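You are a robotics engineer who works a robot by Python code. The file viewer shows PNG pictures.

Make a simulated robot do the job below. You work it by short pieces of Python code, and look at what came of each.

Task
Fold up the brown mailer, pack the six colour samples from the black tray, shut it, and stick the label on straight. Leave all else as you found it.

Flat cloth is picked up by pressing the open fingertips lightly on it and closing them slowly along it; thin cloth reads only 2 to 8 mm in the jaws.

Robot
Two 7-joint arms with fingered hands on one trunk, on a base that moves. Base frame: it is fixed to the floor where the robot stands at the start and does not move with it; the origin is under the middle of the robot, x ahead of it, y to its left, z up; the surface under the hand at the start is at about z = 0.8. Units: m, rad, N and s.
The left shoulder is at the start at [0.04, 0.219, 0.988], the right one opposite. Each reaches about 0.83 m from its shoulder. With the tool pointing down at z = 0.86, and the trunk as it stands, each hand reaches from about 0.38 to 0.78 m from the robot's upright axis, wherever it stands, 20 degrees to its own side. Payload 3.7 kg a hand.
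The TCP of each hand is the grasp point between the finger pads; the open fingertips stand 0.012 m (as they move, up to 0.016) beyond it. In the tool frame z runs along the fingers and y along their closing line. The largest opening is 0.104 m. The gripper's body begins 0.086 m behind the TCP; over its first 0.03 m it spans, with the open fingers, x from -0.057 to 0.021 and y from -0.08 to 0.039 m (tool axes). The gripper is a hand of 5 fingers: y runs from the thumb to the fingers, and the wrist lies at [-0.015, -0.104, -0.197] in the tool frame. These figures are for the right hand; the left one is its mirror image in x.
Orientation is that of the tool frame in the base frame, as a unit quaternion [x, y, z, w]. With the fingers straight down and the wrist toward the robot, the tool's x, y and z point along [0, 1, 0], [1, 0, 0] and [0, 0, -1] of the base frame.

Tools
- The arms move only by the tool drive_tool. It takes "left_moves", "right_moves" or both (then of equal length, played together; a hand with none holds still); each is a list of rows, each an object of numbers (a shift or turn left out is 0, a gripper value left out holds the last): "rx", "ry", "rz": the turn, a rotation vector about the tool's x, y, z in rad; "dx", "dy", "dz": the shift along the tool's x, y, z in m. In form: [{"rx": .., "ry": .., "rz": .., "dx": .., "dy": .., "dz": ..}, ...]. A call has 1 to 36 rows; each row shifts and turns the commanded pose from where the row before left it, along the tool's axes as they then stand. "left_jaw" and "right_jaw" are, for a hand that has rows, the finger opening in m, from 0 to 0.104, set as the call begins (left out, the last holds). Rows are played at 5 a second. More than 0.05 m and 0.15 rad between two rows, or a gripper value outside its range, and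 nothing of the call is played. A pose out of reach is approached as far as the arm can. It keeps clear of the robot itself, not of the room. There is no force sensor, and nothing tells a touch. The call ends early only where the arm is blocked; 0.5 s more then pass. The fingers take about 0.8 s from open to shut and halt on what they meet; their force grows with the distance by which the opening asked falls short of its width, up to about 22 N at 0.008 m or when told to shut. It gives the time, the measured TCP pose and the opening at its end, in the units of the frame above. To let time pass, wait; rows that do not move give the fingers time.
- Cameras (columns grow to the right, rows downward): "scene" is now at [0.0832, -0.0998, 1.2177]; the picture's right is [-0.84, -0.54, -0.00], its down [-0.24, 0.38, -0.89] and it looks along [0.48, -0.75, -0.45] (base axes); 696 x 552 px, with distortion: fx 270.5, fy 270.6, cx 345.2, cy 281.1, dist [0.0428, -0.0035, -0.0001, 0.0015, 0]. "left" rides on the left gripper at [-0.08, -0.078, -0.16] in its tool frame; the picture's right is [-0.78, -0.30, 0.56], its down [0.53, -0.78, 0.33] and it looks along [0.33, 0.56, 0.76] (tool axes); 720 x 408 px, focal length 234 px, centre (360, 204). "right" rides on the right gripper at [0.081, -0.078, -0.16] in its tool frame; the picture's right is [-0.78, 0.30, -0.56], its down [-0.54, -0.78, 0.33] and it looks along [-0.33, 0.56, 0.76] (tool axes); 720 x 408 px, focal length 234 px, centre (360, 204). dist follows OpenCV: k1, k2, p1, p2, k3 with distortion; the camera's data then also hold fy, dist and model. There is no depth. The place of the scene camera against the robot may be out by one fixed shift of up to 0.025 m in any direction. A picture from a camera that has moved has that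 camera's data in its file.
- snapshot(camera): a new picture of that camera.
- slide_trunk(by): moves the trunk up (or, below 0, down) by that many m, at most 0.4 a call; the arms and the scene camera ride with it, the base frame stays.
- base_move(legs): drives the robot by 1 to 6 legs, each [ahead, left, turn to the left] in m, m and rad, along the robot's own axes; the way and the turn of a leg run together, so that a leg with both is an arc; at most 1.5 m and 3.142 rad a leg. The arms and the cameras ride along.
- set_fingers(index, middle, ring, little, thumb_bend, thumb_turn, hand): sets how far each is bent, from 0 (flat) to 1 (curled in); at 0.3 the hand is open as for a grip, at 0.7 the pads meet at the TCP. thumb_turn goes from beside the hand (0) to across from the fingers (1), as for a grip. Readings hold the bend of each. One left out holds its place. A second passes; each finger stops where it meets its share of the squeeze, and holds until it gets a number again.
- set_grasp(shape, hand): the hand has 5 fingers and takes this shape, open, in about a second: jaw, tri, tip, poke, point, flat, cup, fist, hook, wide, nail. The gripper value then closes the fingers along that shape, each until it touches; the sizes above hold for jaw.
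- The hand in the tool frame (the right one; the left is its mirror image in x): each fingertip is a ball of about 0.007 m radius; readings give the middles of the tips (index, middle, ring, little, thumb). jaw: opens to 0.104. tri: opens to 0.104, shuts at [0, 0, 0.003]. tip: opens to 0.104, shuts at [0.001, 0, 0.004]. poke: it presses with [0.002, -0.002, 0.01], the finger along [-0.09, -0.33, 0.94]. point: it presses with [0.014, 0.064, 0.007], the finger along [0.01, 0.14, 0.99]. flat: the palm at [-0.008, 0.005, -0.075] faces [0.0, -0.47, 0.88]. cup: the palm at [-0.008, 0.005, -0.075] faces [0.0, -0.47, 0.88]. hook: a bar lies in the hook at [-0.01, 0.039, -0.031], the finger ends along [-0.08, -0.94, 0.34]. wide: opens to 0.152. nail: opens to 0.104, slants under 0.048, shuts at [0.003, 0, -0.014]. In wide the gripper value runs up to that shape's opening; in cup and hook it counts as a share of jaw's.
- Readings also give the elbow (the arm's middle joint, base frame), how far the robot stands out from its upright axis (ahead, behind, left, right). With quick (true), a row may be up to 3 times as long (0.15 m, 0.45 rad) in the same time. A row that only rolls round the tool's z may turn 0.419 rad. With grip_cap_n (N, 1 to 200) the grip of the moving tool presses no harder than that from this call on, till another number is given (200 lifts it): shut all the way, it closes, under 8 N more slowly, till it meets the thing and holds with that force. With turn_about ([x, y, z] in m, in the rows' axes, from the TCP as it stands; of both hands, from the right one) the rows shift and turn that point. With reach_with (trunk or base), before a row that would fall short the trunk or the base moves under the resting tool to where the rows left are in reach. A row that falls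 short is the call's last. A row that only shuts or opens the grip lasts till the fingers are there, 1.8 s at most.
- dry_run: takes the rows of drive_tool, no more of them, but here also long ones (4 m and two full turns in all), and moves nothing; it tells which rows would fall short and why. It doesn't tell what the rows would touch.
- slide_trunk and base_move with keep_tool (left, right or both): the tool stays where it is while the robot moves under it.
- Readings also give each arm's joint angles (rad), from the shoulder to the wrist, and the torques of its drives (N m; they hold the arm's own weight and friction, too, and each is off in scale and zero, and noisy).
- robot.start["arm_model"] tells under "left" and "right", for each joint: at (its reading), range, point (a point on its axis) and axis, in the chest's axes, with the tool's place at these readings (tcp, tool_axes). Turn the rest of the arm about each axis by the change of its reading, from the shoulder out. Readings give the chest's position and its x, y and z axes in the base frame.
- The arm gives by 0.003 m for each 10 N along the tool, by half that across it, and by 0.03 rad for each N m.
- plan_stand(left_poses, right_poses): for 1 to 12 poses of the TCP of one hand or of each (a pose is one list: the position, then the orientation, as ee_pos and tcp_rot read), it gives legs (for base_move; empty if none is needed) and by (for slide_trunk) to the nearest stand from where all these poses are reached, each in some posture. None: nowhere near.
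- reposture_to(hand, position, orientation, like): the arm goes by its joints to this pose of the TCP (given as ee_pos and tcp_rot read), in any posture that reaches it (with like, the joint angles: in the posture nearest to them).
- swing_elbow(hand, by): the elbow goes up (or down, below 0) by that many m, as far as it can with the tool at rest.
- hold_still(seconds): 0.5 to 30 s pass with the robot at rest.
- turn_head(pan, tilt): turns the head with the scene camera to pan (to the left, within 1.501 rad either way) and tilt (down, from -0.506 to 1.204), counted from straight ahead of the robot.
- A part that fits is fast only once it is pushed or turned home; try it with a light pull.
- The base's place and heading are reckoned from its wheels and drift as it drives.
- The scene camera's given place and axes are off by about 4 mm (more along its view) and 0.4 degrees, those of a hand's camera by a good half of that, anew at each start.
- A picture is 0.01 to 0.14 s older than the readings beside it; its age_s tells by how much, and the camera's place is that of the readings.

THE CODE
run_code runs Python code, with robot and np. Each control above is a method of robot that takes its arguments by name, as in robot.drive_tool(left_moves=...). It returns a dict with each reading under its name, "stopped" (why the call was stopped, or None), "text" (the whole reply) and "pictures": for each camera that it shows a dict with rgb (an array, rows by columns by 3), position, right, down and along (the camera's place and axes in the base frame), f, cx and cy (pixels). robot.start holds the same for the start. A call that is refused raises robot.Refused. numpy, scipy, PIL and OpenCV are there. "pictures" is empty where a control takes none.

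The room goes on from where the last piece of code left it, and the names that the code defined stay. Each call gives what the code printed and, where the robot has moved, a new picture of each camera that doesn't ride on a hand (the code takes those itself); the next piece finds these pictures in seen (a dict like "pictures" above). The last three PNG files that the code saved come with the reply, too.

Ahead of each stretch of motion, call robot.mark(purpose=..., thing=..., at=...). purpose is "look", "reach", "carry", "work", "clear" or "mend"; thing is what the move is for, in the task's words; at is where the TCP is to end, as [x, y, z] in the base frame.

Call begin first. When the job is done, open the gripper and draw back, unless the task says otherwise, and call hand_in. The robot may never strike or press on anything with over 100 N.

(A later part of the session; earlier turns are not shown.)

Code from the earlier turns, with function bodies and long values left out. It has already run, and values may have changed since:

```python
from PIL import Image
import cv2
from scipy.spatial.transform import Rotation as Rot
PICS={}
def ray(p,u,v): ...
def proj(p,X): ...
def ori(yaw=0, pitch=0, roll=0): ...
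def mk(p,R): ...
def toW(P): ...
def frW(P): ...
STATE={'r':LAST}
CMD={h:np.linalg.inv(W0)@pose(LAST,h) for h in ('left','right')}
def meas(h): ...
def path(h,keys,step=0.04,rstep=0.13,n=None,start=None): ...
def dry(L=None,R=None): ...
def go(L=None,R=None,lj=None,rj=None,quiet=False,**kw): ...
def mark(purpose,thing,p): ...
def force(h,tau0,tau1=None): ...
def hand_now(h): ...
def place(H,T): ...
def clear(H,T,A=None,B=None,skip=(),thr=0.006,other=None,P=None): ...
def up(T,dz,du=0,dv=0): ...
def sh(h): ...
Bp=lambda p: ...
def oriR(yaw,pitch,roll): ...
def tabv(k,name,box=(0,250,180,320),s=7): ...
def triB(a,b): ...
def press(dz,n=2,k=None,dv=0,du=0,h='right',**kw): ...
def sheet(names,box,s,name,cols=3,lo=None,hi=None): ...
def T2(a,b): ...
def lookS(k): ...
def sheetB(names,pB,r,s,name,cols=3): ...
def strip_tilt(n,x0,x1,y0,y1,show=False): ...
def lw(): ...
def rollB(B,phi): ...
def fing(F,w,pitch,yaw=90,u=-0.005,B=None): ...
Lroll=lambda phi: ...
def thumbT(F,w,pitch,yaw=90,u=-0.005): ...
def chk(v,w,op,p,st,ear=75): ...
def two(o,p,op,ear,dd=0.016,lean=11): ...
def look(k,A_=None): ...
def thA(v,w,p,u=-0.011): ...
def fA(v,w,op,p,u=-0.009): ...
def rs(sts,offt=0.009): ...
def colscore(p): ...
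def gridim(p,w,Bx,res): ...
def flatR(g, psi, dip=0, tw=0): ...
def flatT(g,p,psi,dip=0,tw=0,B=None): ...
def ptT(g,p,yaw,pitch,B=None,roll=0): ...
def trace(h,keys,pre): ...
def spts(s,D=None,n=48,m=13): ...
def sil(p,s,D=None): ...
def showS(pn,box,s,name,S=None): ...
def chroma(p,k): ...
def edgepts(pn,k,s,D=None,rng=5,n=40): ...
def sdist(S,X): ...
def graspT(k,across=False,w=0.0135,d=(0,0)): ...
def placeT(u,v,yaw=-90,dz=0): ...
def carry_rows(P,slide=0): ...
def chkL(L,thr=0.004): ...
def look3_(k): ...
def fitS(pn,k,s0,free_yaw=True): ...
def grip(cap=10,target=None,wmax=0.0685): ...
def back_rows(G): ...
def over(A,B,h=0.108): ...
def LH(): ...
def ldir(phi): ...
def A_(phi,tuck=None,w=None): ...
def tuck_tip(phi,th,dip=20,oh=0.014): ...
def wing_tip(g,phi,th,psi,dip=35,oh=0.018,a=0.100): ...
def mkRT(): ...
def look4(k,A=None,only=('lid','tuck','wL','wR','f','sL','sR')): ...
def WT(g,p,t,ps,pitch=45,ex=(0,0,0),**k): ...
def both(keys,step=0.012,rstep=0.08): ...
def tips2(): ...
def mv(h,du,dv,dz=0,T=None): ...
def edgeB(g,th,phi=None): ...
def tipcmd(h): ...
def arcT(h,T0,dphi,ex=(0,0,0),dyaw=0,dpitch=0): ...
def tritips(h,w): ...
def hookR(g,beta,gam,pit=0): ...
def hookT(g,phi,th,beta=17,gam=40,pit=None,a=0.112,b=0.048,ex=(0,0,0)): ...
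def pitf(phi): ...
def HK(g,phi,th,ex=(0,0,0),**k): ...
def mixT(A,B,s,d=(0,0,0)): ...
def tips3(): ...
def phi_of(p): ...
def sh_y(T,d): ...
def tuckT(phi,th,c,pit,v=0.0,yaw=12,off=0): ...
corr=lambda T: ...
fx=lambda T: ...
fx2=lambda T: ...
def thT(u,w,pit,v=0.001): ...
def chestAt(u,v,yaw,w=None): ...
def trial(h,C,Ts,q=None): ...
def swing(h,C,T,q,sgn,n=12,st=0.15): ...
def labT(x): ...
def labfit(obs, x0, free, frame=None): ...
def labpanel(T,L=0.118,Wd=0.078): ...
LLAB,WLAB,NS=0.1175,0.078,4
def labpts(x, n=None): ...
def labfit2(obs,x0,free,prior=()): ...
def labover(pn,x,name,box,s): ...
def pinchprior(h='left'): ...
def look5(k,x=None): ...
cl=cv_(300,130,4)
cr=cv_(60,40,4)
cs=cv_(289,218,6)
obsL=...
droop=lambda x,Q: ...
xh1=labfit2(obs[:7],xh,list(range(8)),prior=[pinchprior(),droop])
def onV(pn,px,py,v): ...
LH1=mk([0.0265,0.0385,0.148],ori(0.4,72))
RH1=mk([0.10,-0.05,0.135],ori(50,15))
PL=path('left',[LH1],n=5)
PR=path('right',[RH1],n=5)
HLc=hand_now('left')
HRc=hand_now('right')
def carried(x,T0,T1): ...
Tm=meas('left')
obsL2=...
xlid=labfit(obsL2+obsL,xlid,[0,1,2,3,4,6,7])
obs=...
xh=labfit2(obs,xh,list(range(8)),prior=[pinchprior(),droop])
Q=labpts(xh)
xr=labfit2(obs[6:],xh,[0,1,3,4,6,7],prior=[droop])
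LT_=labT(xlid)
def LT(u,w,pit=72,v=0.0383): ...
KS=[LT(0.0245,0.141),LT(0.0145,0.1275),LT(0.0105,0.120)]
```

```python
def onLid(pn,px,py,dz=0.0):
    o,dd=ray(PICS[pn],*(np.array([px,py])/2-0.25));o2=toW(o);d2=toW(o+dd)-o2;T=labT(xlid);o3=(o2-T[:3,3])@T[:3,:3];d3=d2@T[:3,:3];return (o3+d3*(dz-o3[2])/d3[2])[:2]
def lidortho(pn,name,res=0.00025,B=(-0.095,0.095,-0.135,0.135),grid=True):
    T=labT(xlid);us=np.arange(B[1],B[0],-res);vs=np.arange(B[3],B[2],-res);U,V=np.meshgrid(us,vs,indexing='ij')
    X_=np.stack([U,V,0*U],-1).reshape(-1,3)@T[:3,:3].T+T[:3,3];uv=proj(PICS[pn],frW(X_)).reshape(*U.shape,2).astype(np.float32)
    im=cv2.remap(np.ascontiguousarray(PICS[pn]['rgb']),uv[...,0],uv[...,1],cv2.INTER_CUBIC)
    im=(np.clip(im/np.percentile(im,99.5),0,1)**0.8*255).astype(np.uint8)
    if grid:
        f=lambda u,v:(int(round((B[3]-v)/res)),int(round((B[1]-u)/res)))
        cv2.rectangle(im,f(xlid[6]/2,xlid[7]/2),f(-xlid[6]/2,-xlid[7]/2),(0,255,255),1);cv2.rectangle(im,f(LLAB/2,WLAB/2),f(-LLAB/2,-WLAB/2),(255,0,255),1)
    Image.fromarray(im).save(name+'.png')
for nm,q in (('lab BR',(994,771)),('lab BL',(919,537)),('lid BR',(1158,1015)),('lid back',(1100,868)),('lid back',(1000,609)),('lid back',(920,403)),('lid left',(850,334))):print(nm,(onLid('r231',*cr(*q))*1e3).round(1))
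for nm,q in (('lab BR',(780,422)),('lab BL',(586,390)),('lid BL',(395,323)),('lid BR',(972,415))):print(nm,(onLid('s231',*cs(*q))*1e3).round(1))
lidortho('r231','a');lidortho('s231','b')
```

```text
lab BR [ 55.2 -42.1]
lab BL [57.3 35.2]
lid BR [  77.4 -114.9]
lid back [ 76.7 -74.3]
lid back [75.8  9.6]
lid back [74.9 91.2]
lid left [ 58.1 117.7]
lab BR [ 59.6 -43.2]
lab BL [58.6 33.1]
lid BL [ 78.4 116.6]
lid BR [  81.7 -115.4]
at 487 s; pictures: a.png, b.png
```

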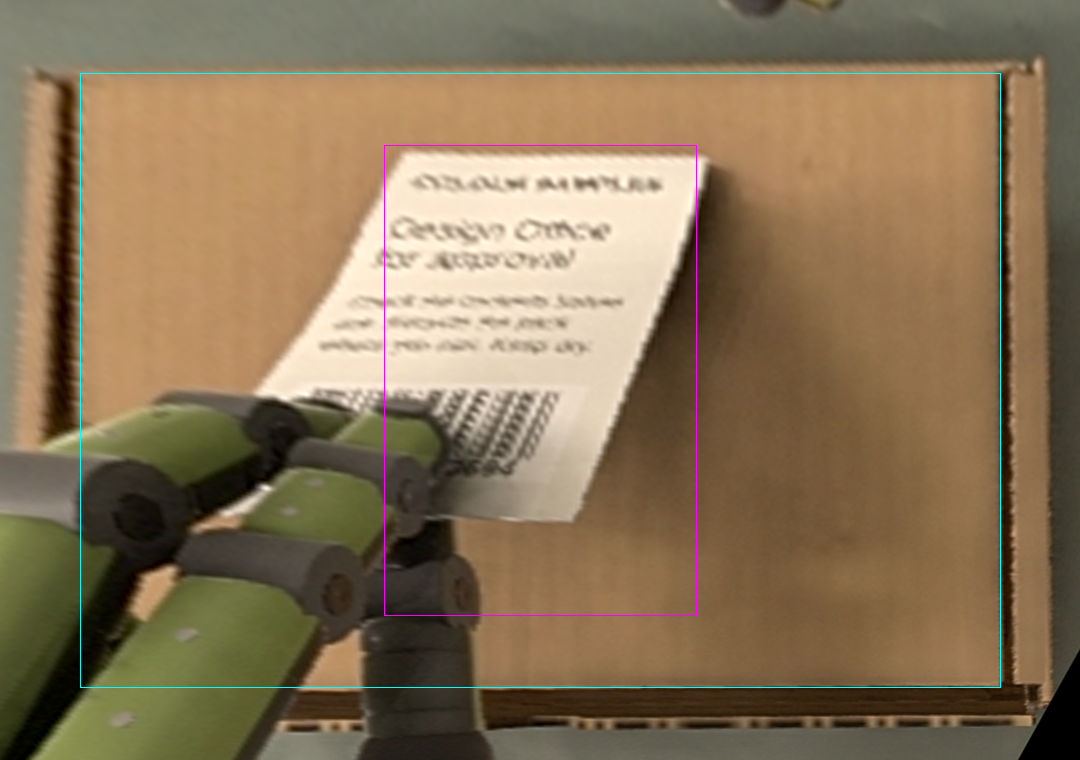

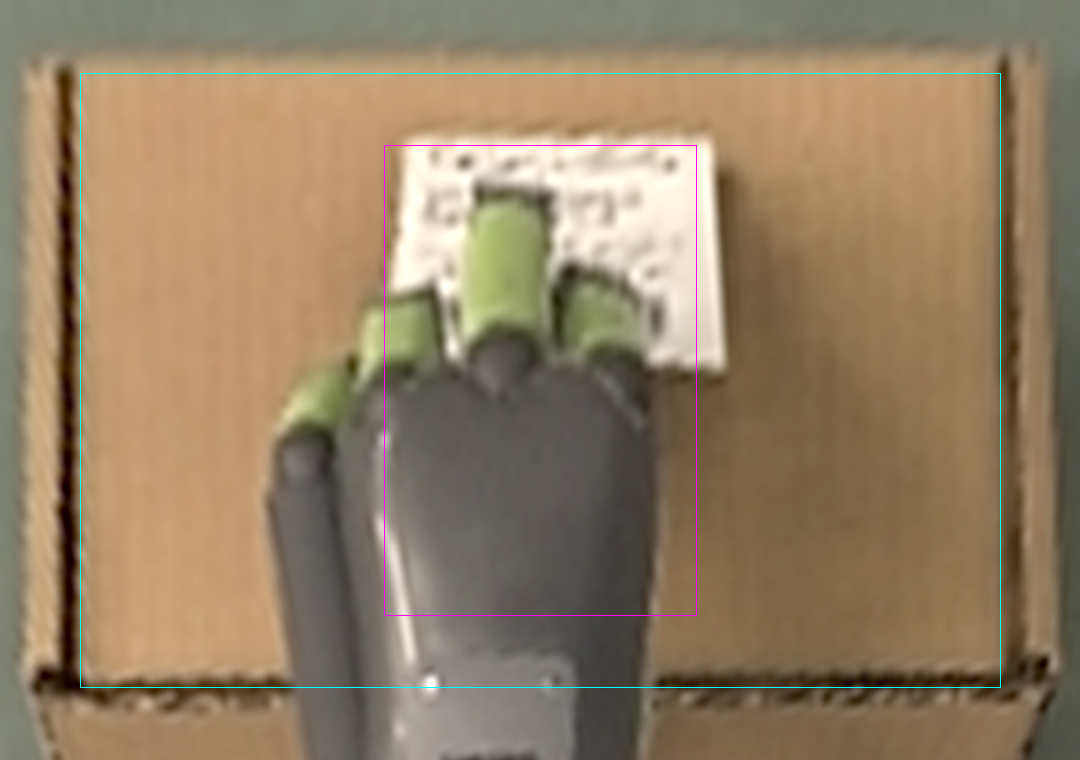

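```python
obs=[('l231',(0,0),*cl(386,360)),('l231',(3,0),*cl(611,515)),('l231',(3,1),*cl(375,632)),('l231',((0,0),(0,1)),*cl(215,474)),
('r231',(0,0),*cr(577,680)),('r231',(3,0),*cr(994,771)),('r231',(3,1),*cr(919,537)),('r231',((0,0),(0,1)),*cr(554,540)),('r231',((0,0),(1,0)),*cr(700,710)),('r231',((1,0),(2,0)),*cr(830,741)),('r231',((1,1),(2,1)),*cr(720,449))]
x0=xh.copy();x0[:3]=[0.001,0.038,0.122];x0[6:8]=[-5,-10]
xh=labfit2(obs,x0,list(range(8)),prior=[pinchprior()]);Q=labpts(xh);LT_=labT(xlid);print((((Q.reshape(-1,3)-LT_[:3,3])@LT_[:3,:3])*1e3).round(1).tolist())
labover('r231',xh,'a',(170,110,330,250),8);labover('l231',xh,'b',(320,200,480,310),8)
```

```text
[  0.0015   0.0381   0.1223  -1.9372  30.3163  -0.9828  -2.4507 -11.283
   1.1554] res [ 0.2  0.1  0.   0.3  0.1  1.7 -0.4 -0.6 -0.4  1.6 -0.7  0.6 -0.1  0.2
 -0.6 -1.1  0.5 -1. ]
[[-46.5, -38.5, 53.1], [-44.9, 39.4, 51.9], [-13.5, -39.5, 32.1], [-11.9, 38.4, 30.9], [20.4, -40.5, 12.5], [22.0, 37.4, 11.3], [57.4, -41.5, -0.1], [59.0, 36.5, -1.4]]
at 487 s; pictures: a.png, b.png
```

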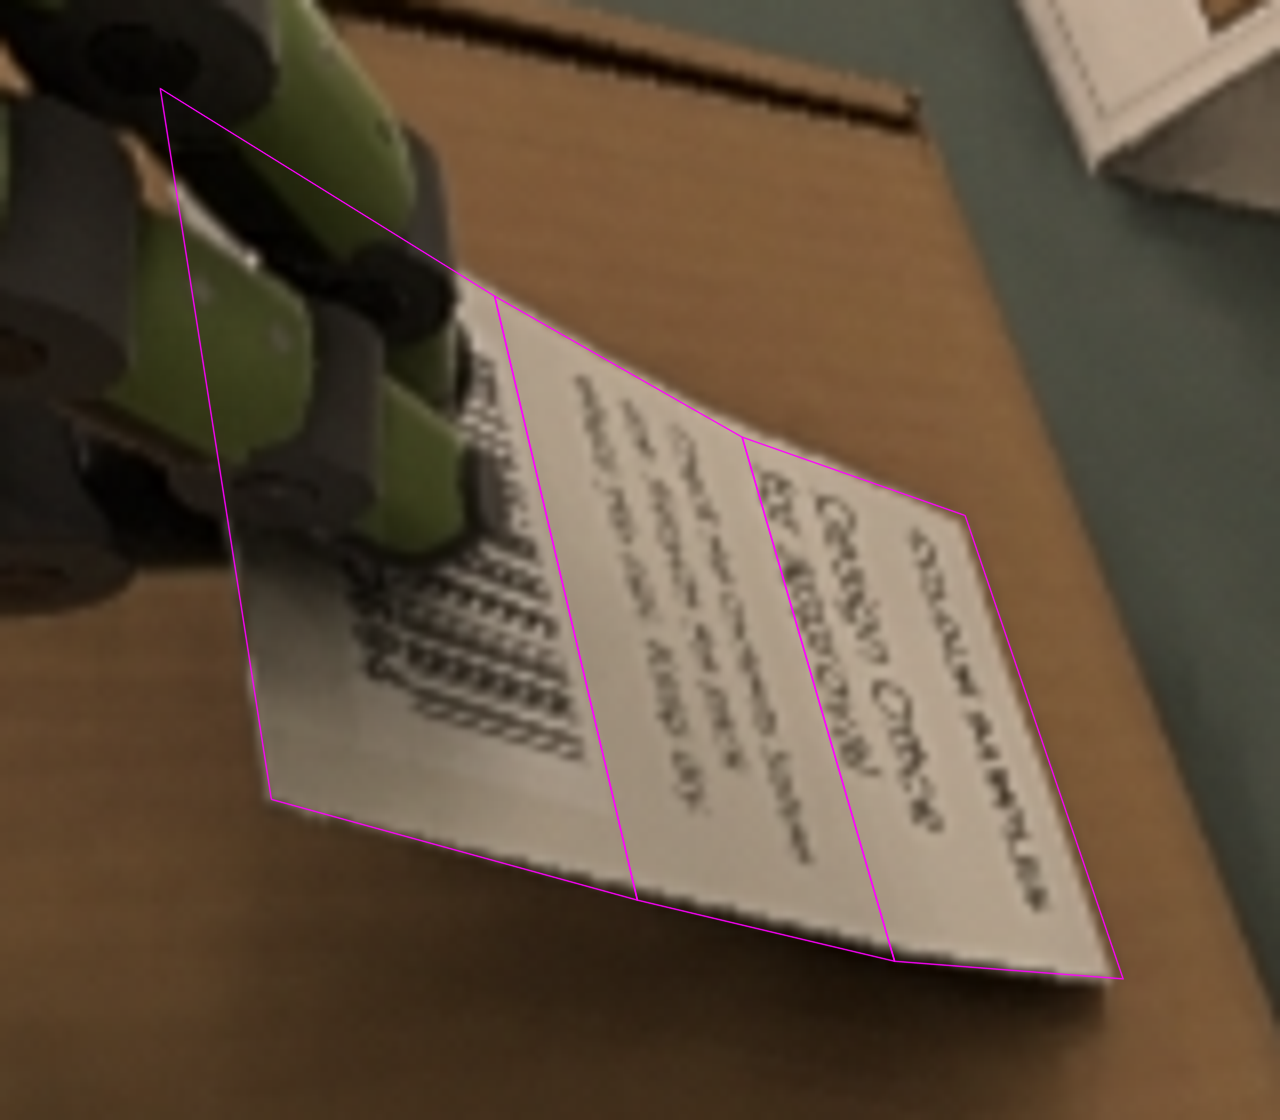

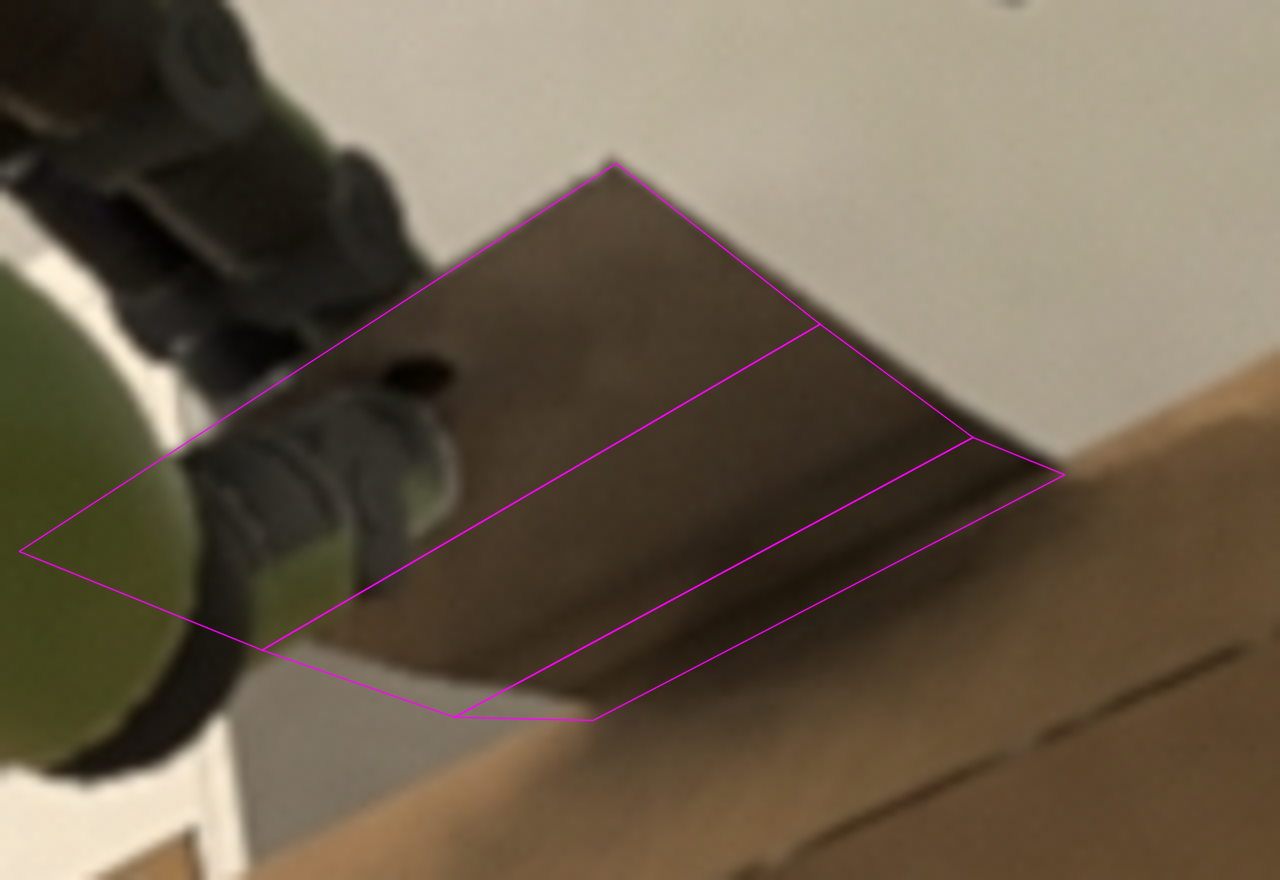

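```python
def LT(u,w,pit,yaw,v):return mk([u-0.0008,v,w+0.0005],ori(yaw,pit))
KS=[LT(0.0078,0.110,71,2.2,0.0388),LT(0.0062,0.098,70,2.6,0.039)]
mark('carry','label',KS[-1][:3,3])
go(L=path('left',KS,step=0.005))
look5(232)
lidortho('r232','a');lidortho('s232','c')
```

```text
left pos [0.0061 0.0396 0.0996] err mm [0.7 0.6 1.1] rot 0.003 w 0.0 q [ 0.4   0.22 -1.16  1.81 -1.36 -1.22  1.48] elb [-0.33  0.31  0.03]
   tips [[8.8, 31.6, 99.7], [9.7, 48.1, 98.7], [-59.1, 61.5, 118.4], [-64.8, 74.1, 118.1], [4.0, 39.8, 89.5]]
at 488 s; pictures: scene, b.png, a.png, c.png
```

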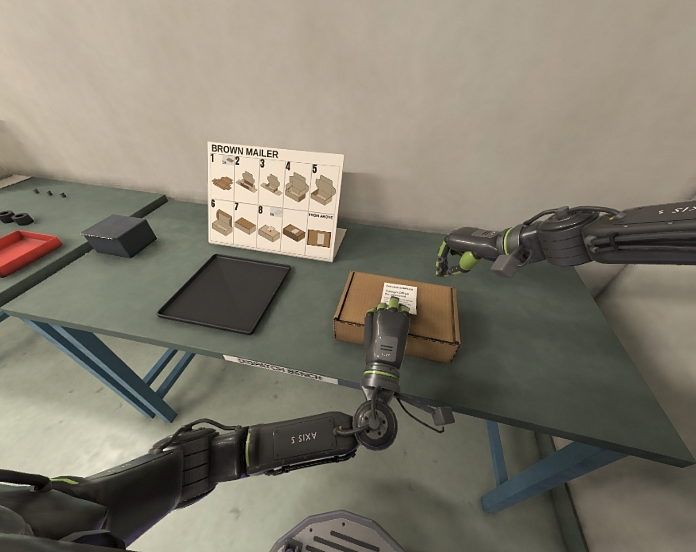

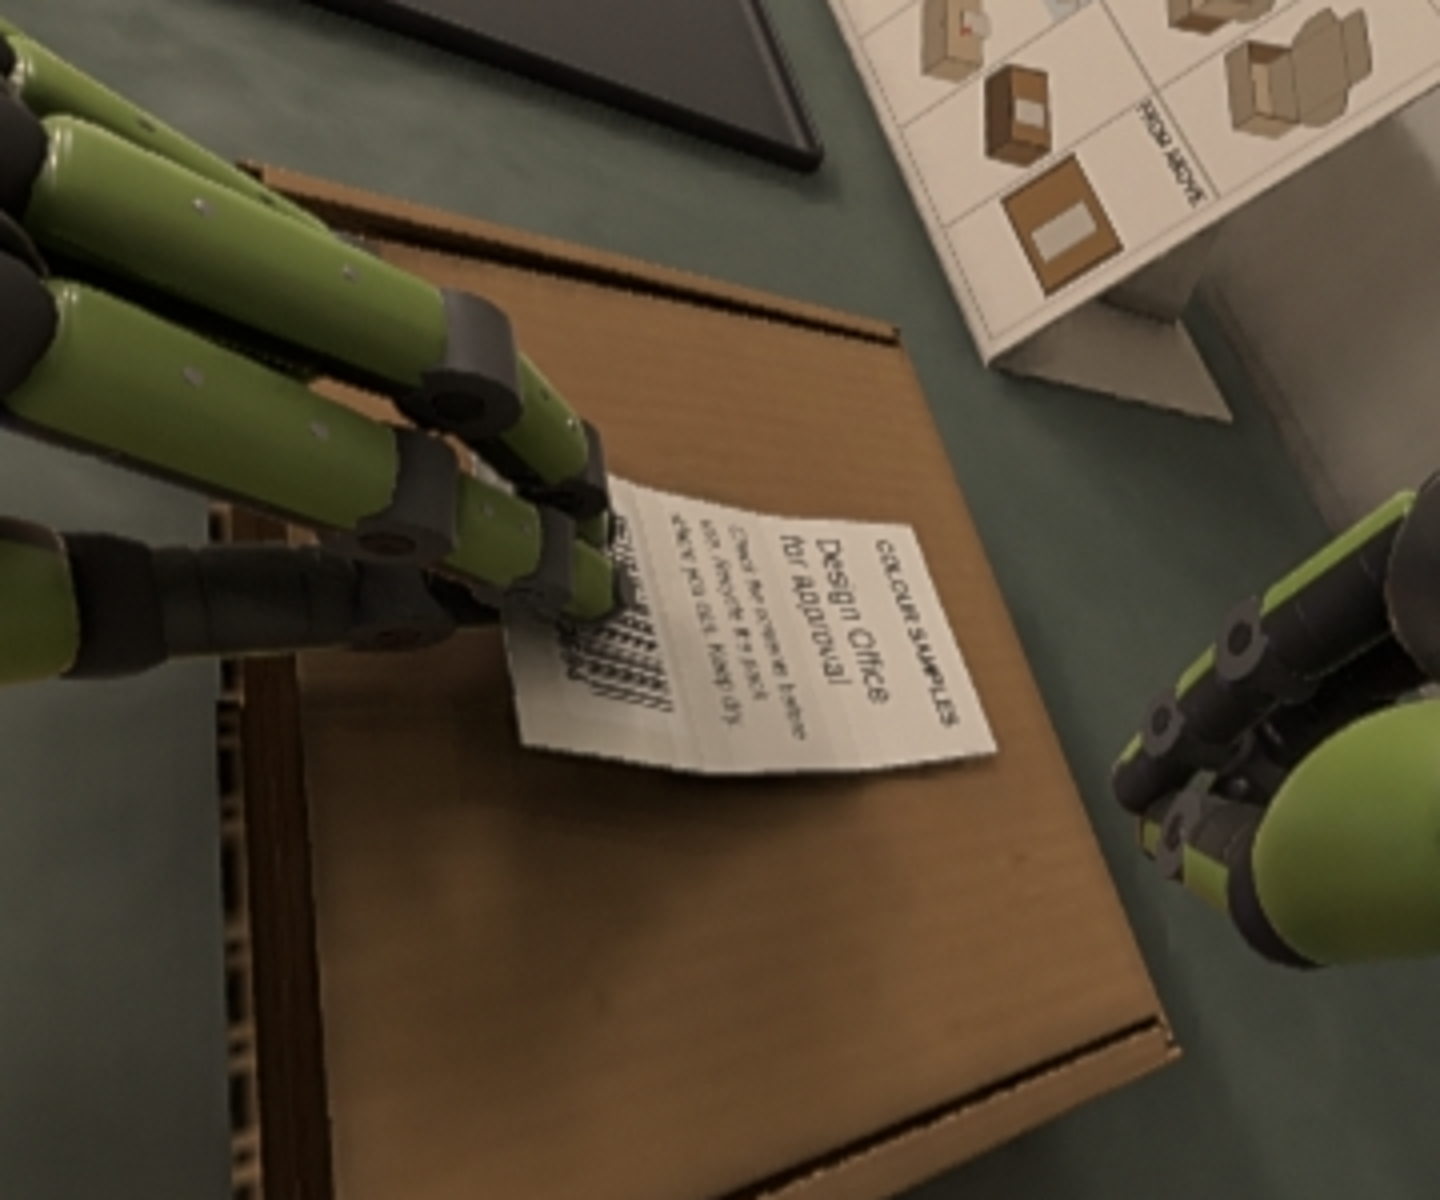

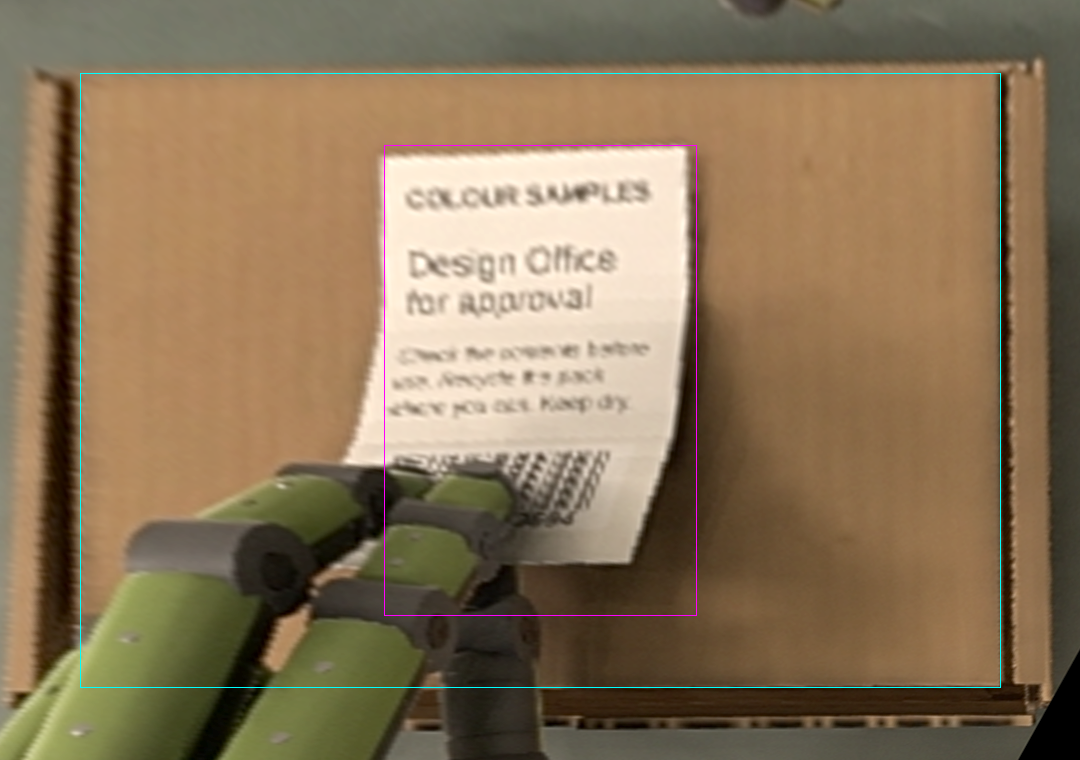

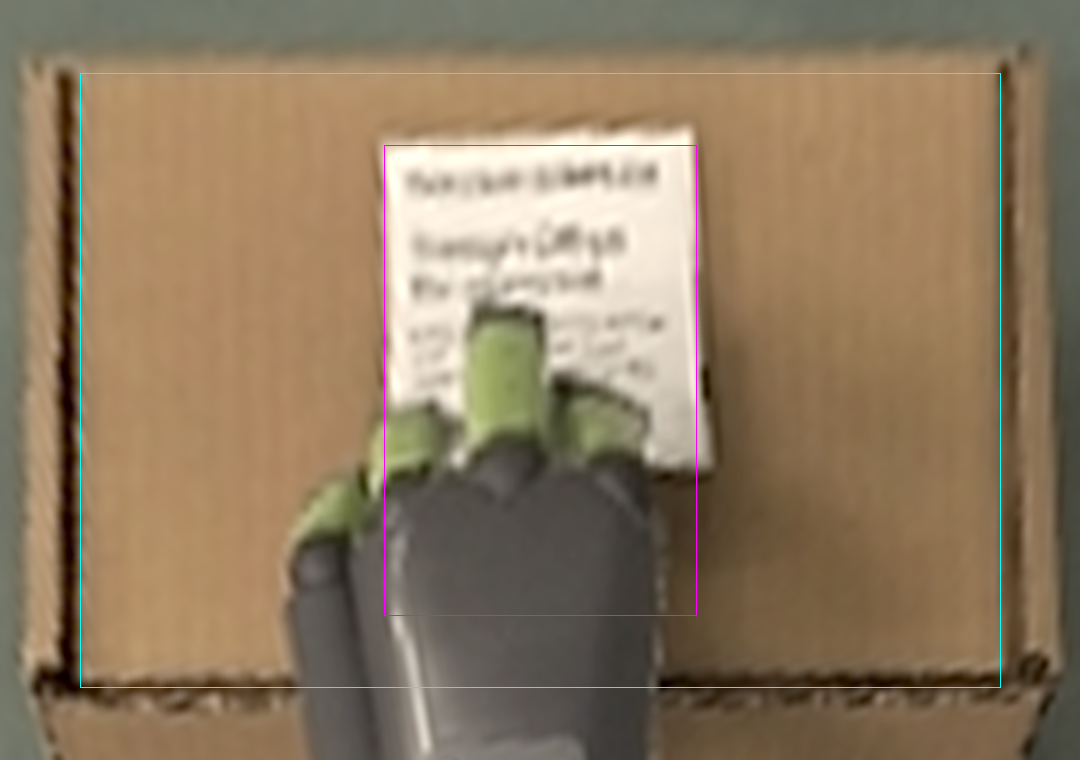

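```python
from scipy.ndimage import map_coordinates,gaussian_filter1d
def edgefit(pn,axis,pos,rng,ch=None,half=0.007,n=25,sign=None):
    # edge in the lid plane; axis 'u': edge at u~pos for v in rng ; returns (offset at middle mm, yaw deg)
    T=labT(xlid);im=PICS[pn]['rgb'].astype(float);g=im.mean(2) if ch is None else im[...,0]-im[...,1]
    ts=np.linspace(*rng,n);s=np.arange(-half,half,0.0001);out=[]
    for t in ts:
        P_=np.c_[pos+s,0*s+t,0*s] if axis=='u' else np.c_[0*s+t,pos+s,0*s]
        uv=proj(PICS[pn],frW(P_@T[:3,:3].T+T[:3,3]));y=map_coordinates(g,[uv[:,1],uv[:,0]],order=3,mode='nearest');d=gaussian_filter1d(y,6,order=1)
        d=np.abs(d) if sign is None else d*sign
        i=d.argmax();wt=np.clip(d-0.5*d[i],0,None)*(np.abs(s-s[i])<0.003);out.append(pos+(wt*s).sum()/wt.sum())
    k=np.polyfit(ts-np.mean(rng),out,1);res=np.std(out-np.polyval(k,ts-np.mean(rng)))
    return round(k[1]*1e3,1),round(float(np.degrees(np.arctan(k[0]))*(-1 if axis=='u' else 1)),2),round(res*1e3,2)
for pn,o in (('r232',0),('s232',0.003)):
    print(pn,'label far',edgefit(pn,'u',0.058+o,(-0.032,0.034)),'lid back',edgefit(pn,'u',0.078+o,(-0.10,0.10),ch=1),'label R',edgefit(pn,'v',-0.037,(0.026,0.054),sign=1),'label L',edgefit(pn,'v',0.040,(0.026,0.054),sign=-1),'lid R',edgefit(pn,'v',-0.115,(-0.06,0.065),sign=1,half=0.004),'lid L',edgefit(pn,'v',0.117,(0.0,0.065),sign=-1,half=0.004))
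print('lid front',edgefit('r232','u',-0.077,(-0.10,-0.03),sign=1,half=0.004))
```

```text
r232 label far (np.float64(57.1), 2.09, np.float64(0.14)) lid back (np.float64(78.3), 0.57, np.float64(0.11)) label R (np.float64(-36.8), 0.8, np.float64(0.08)) label L (np.float64(39.6), 0.03, np.float64(0.18)) lid R (np.float64(-114.7), 0.43, np.float64(0.08)) lid L (np.float64(116.2), -0.13, np.float64(0.23))
s232 label far (np.float64(60.7), 2.64, np.float64(0.49)) lid back (np.float64(81.3), 0.42, np.float64(0.56)) label R (np.float64(-38.7), 0.49, np.float64(0.25)) label L (np.float64(38.6), 1.74, np.float64(0.23)) lid R (np.float64(-114.9), 0.47, np.float64(0.41)) lid L (np.float64(116.3), 0.13, np.float64(0.24))
lid front (np.float64(-76.6), 0.24, np.float64(0.08))
at 488 s; pictures: none, as the robot has not moved
```

```python
LF=LT(0.0082,0.098,70,1.2,0.0402)
HLc=hand_now('left');HRc=hand_now('right')
def RP(ul,vl,dz,yaw=50,pit=20):
    T=labT(xlid);p=(T@[ul,vl,dz,1])[:3];R=ori(yaw,pit);t=np.array(STATE['r']['right_fingertips'])[[0,1,4]]@R.T
    return mk(p-[t[:,0].mean(),t[:,1].mean(),t[:,2].min()-0.007],R)
for y,pi in ((50,15),(50,20),(45,22),(55,22)):
    T=RP(0.04,0.001,0,y,pi);Y=place(HLc,LF);X_=place(HRc,T);D=np.linalg.norm(X_[:,None]-Y[None],axis=2)-HRc[2][:,None]-HLc[2][None];i,j=np.unravel_index(D.argmin(),D.shape)
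    print(y,pi,T[:3,3].round(4),round(D.min(),3),HRc[0][i],HLc[0][j],(np.array(STATE['r']['right_fingertips'])[[0,1,4]]@T[:3,:3].T)[:,2].round(4))
RA=up(RP(0.04,0.001,0.014),0,0.002,-0.002)
PR=path('right',[up(RA,0.018,0.003,-0.03),RA],step=0.02)
r=dry([LF],PR+[RP(0.04,0.001,-0.005)])
mark('reach','label',RA[:3,3])
go(path('left',[LF],n=3),PR)
look5(233)
def labcheck(k):
  for pn,o in ((f'r{k}',0),(f's{k}',0.003)):
    print(pn,'label far',edgefit(pn,'u',0.059+o,(-0.032,0.034)),'lid back',edgefit(pn,'u',0.078+o,(-0.10,0.10),ch=1),'label R',edgefit(pn,'v',-0.037,(0.026,0.054),sign=1),'label L',edgefit(pn,'v',0.040,(0.026,0.054),sign=-1))
labcheck(233);lidortho('r233','a');lidortho('s233','c')
```

```text
50 15 [0.088  0.0374 0.0826] 0.045 t0 i1 [-0.0021 -0.0025 -0.0021]
50 20 [0.0879 0.0372 0.0824] 0.042 t0 i1 [-0.0017 -0.0023 -0.0022]
45 22 [0.0878 0.0373 0.0824] 0.037 cam palm [-0.0016 -0.0023 -0.0023]
55 22 [0.088  0.0371 0.0824] 0.045 t0 i1 [-0.0016 -0.0023 -0.0023]
every row is in reach
left fingertips at the last pose, as now bent (base frame): [[0.399, -0.533, 0.9], [0.403, -0.517, 0.9], [0.341, -0.486, 0.919], [0.339, -0.473, 0.919], [0.396, -0.524, 0.89]]
right fingertips at the last pose, as now bent (base frame): [[0.472, -0.535, 0.879], [0.483, -0.552, 0.879], [0.468, -0.581, 0.94], [0.472, -0.593, 0.944], [0.473, -0.546, 0.878]]
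left pos [0.007  0.0422 0.0982] err mm [-0.4  2.  -0.3] rot 0.002 w 0.0 q [ 0.4   0.24 -1.16  1.82 -1.35 -1.2   1.49] elb [-0.33  0.32  0.03]
   tips [[9.6, 34.2, 98.3], [10.7, 50.6, 97.3], [-57.6, 65.6, 117.1], [-63.0, 78.3, 116.8], [4.9, 42.5, 88.1]]
right pos [0.0893 0.0384 0.0976] err mm [-0.   3.2  1.2] rot 0.005 w 0.0 q [ 1.9   0.4  -2.32  1.57  0.34 -0.05  1.63] elb [-0.17 -0.29  0.4 ]
   tips [[84.2, 47.6, 95.9], [98.5, 33.7, 95.2], [92.2, 1.9, 157.5], [98.8, -8.2, 160.9], [89.2, 37.0, 95.4]]
r233 label far (np.float64(57.9), 3.9, np.float64(3.01)) lid back (np.float64(78.0), 0.56, np.float64(2.6)) label R (np.float64(-38.2), 0.03, np.float64(0.06)) label L (np.float64(39.2), -0.43, np.float64(0.11))
s233 label far (np.float64(59.0), -0.76, np.float64(2.2)) lid back (np.float64(81.8), 0.96, np.float64(2.1)) label R (np.float64(-38.2), -1.25, np.float64(0.34)) label L (np.float64(38.8), 1.12, np.float64(0.2))
at 490 s; pictures: scene, b.png, a.png, c.png
```

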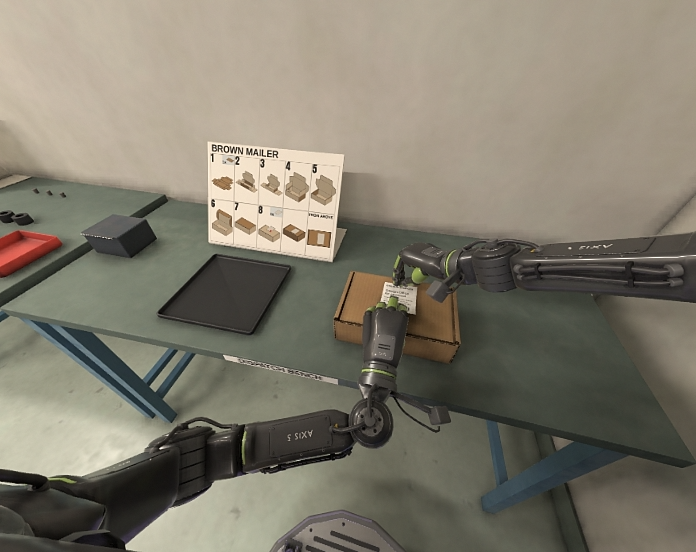

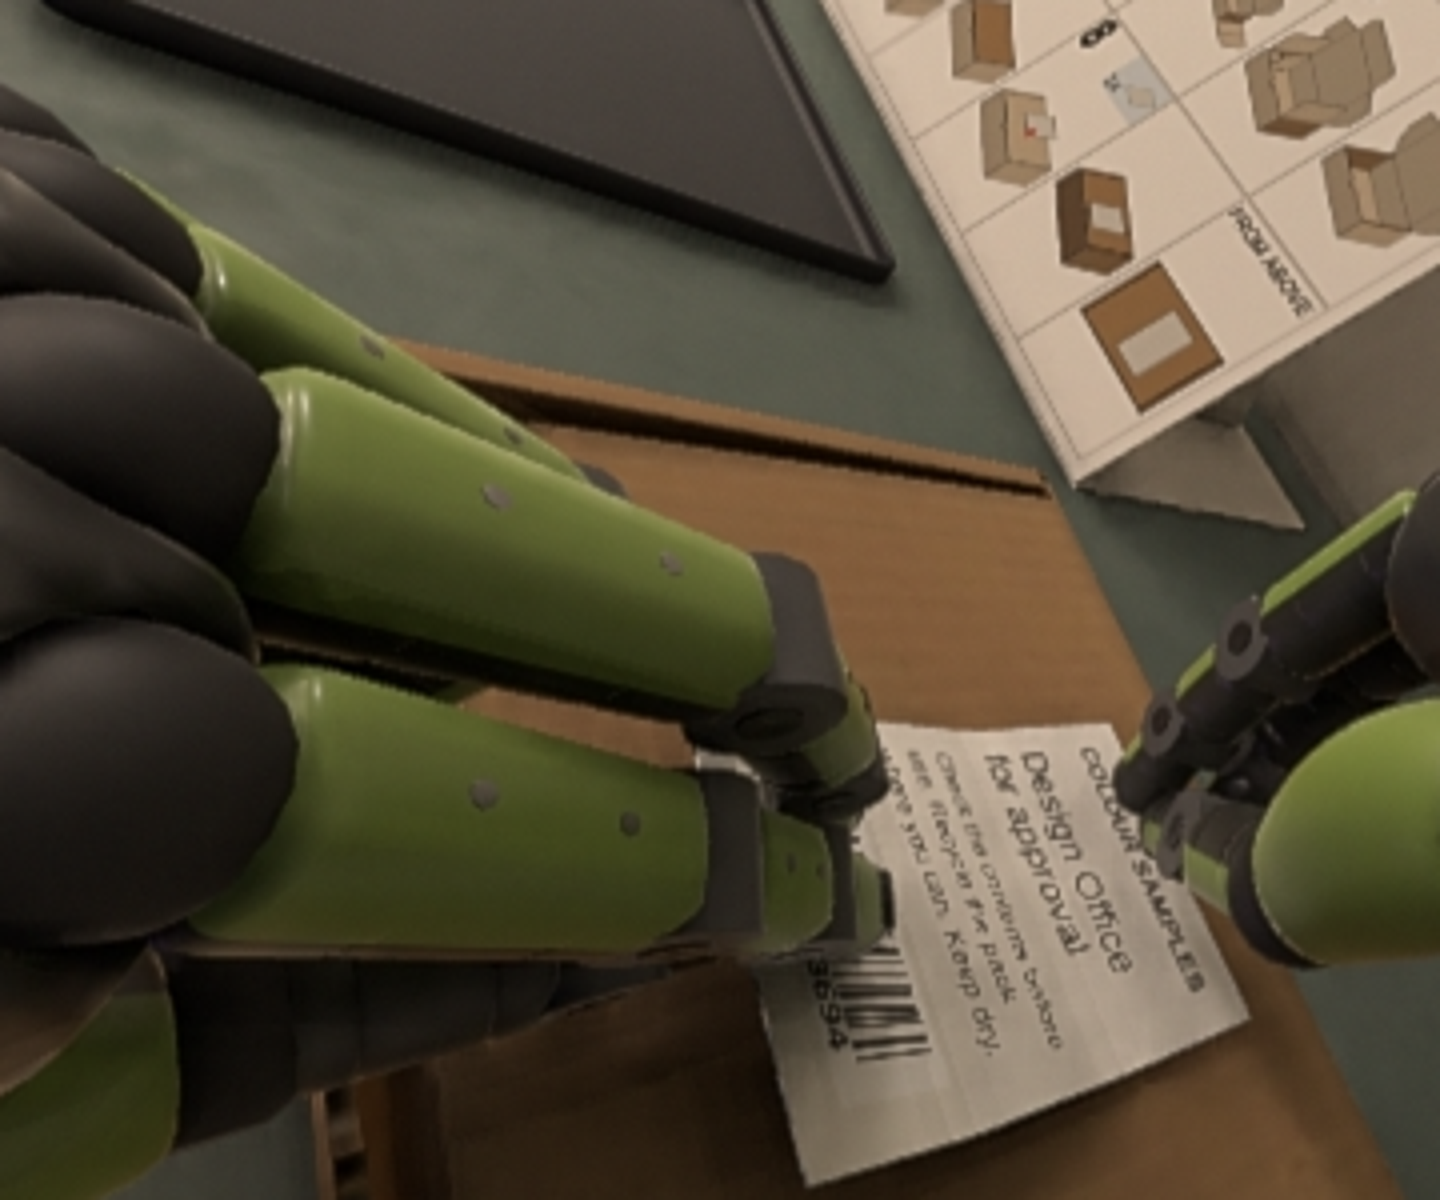

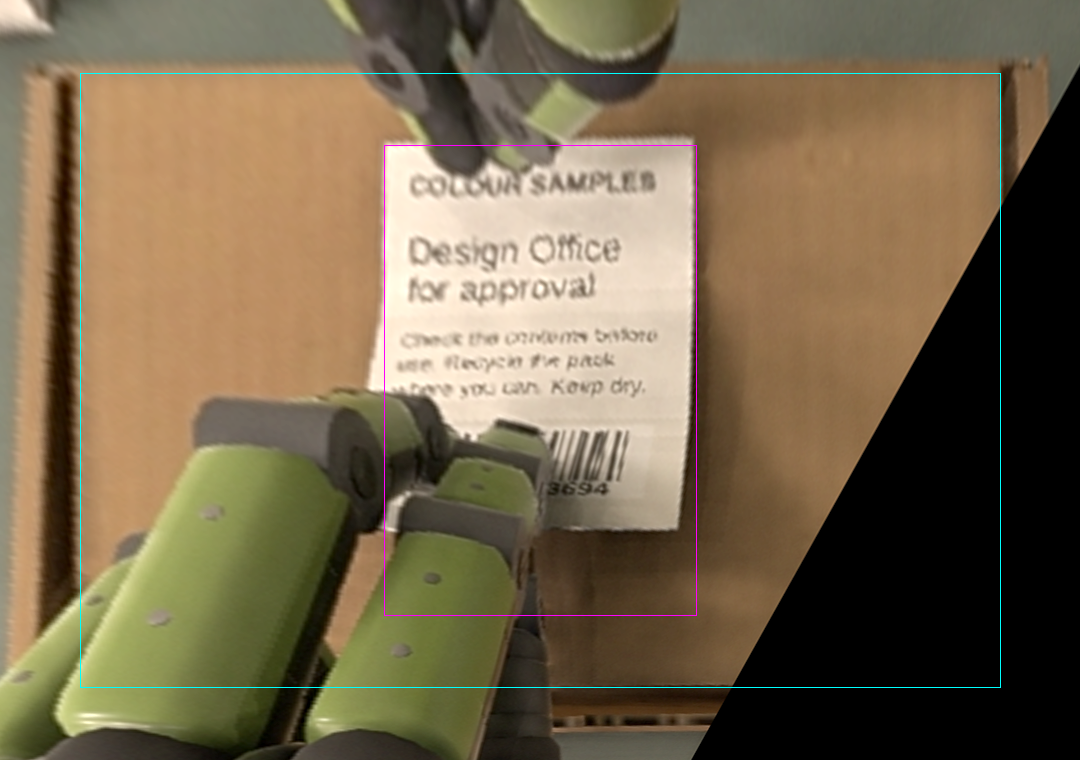

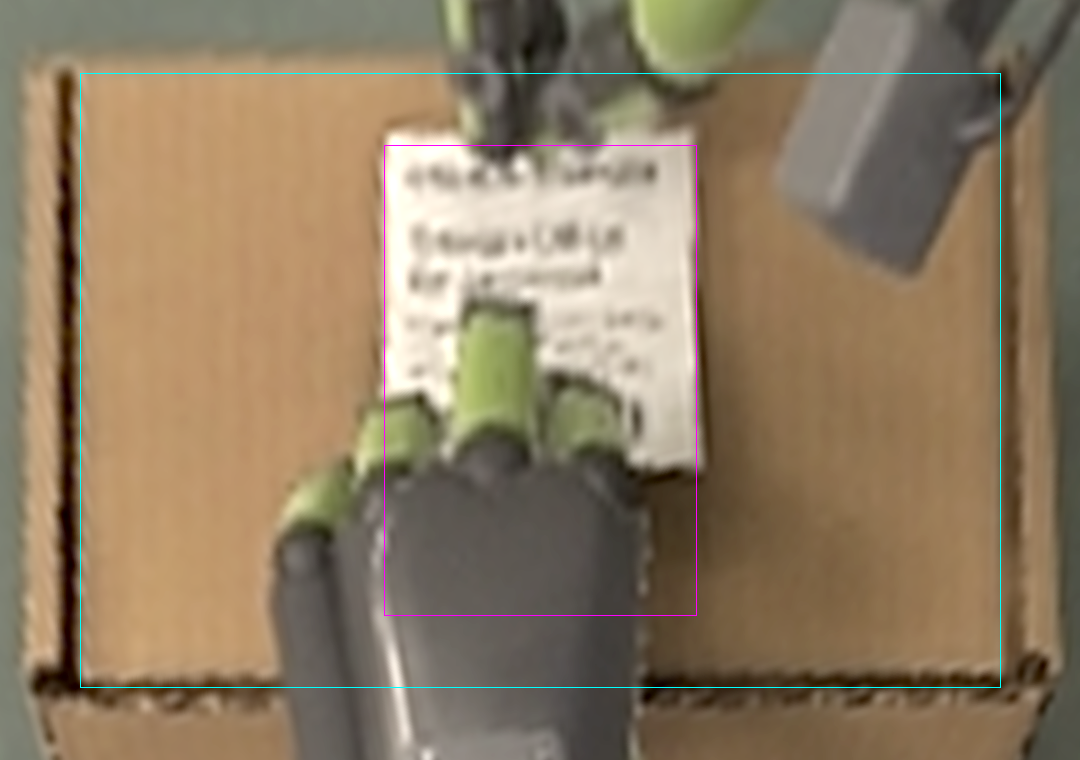

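```python
tau0=list(STATE['r']['right_joint torques'])
K=up(CMD['right'],-0.0215)
mark('work','label',K[:3,3])
go(R=path('right',[up(CMD['right'],-0.012)],n=2)+path('right',[K],n=3,start=up(CMD['right'],-0.012))+[K])
print(force('right',tau0).round(1))
look5(234);lidortho('r234','c')
```

```text
right pos [0.0906 0.0379 0.0838] err mm [1.2 2.7 8.9] rot 0.007 w 0.0 q [ 1.84  0.42 -2.28  1.54  0.32 -0.06  1.61] elb [-0.17 -0.29  0.39]
   tips [[85.9, 47.4, 81.5], [100.6, 33.4, 81.2], [93.3, 1.2, 143.5], [99.9, -9.0, 147.0], [89.0, 38.2, 83.1]]
[  3.    1.9 -13.2]
at 491 s; pictures: scene, a.png, b.png, c.png
```

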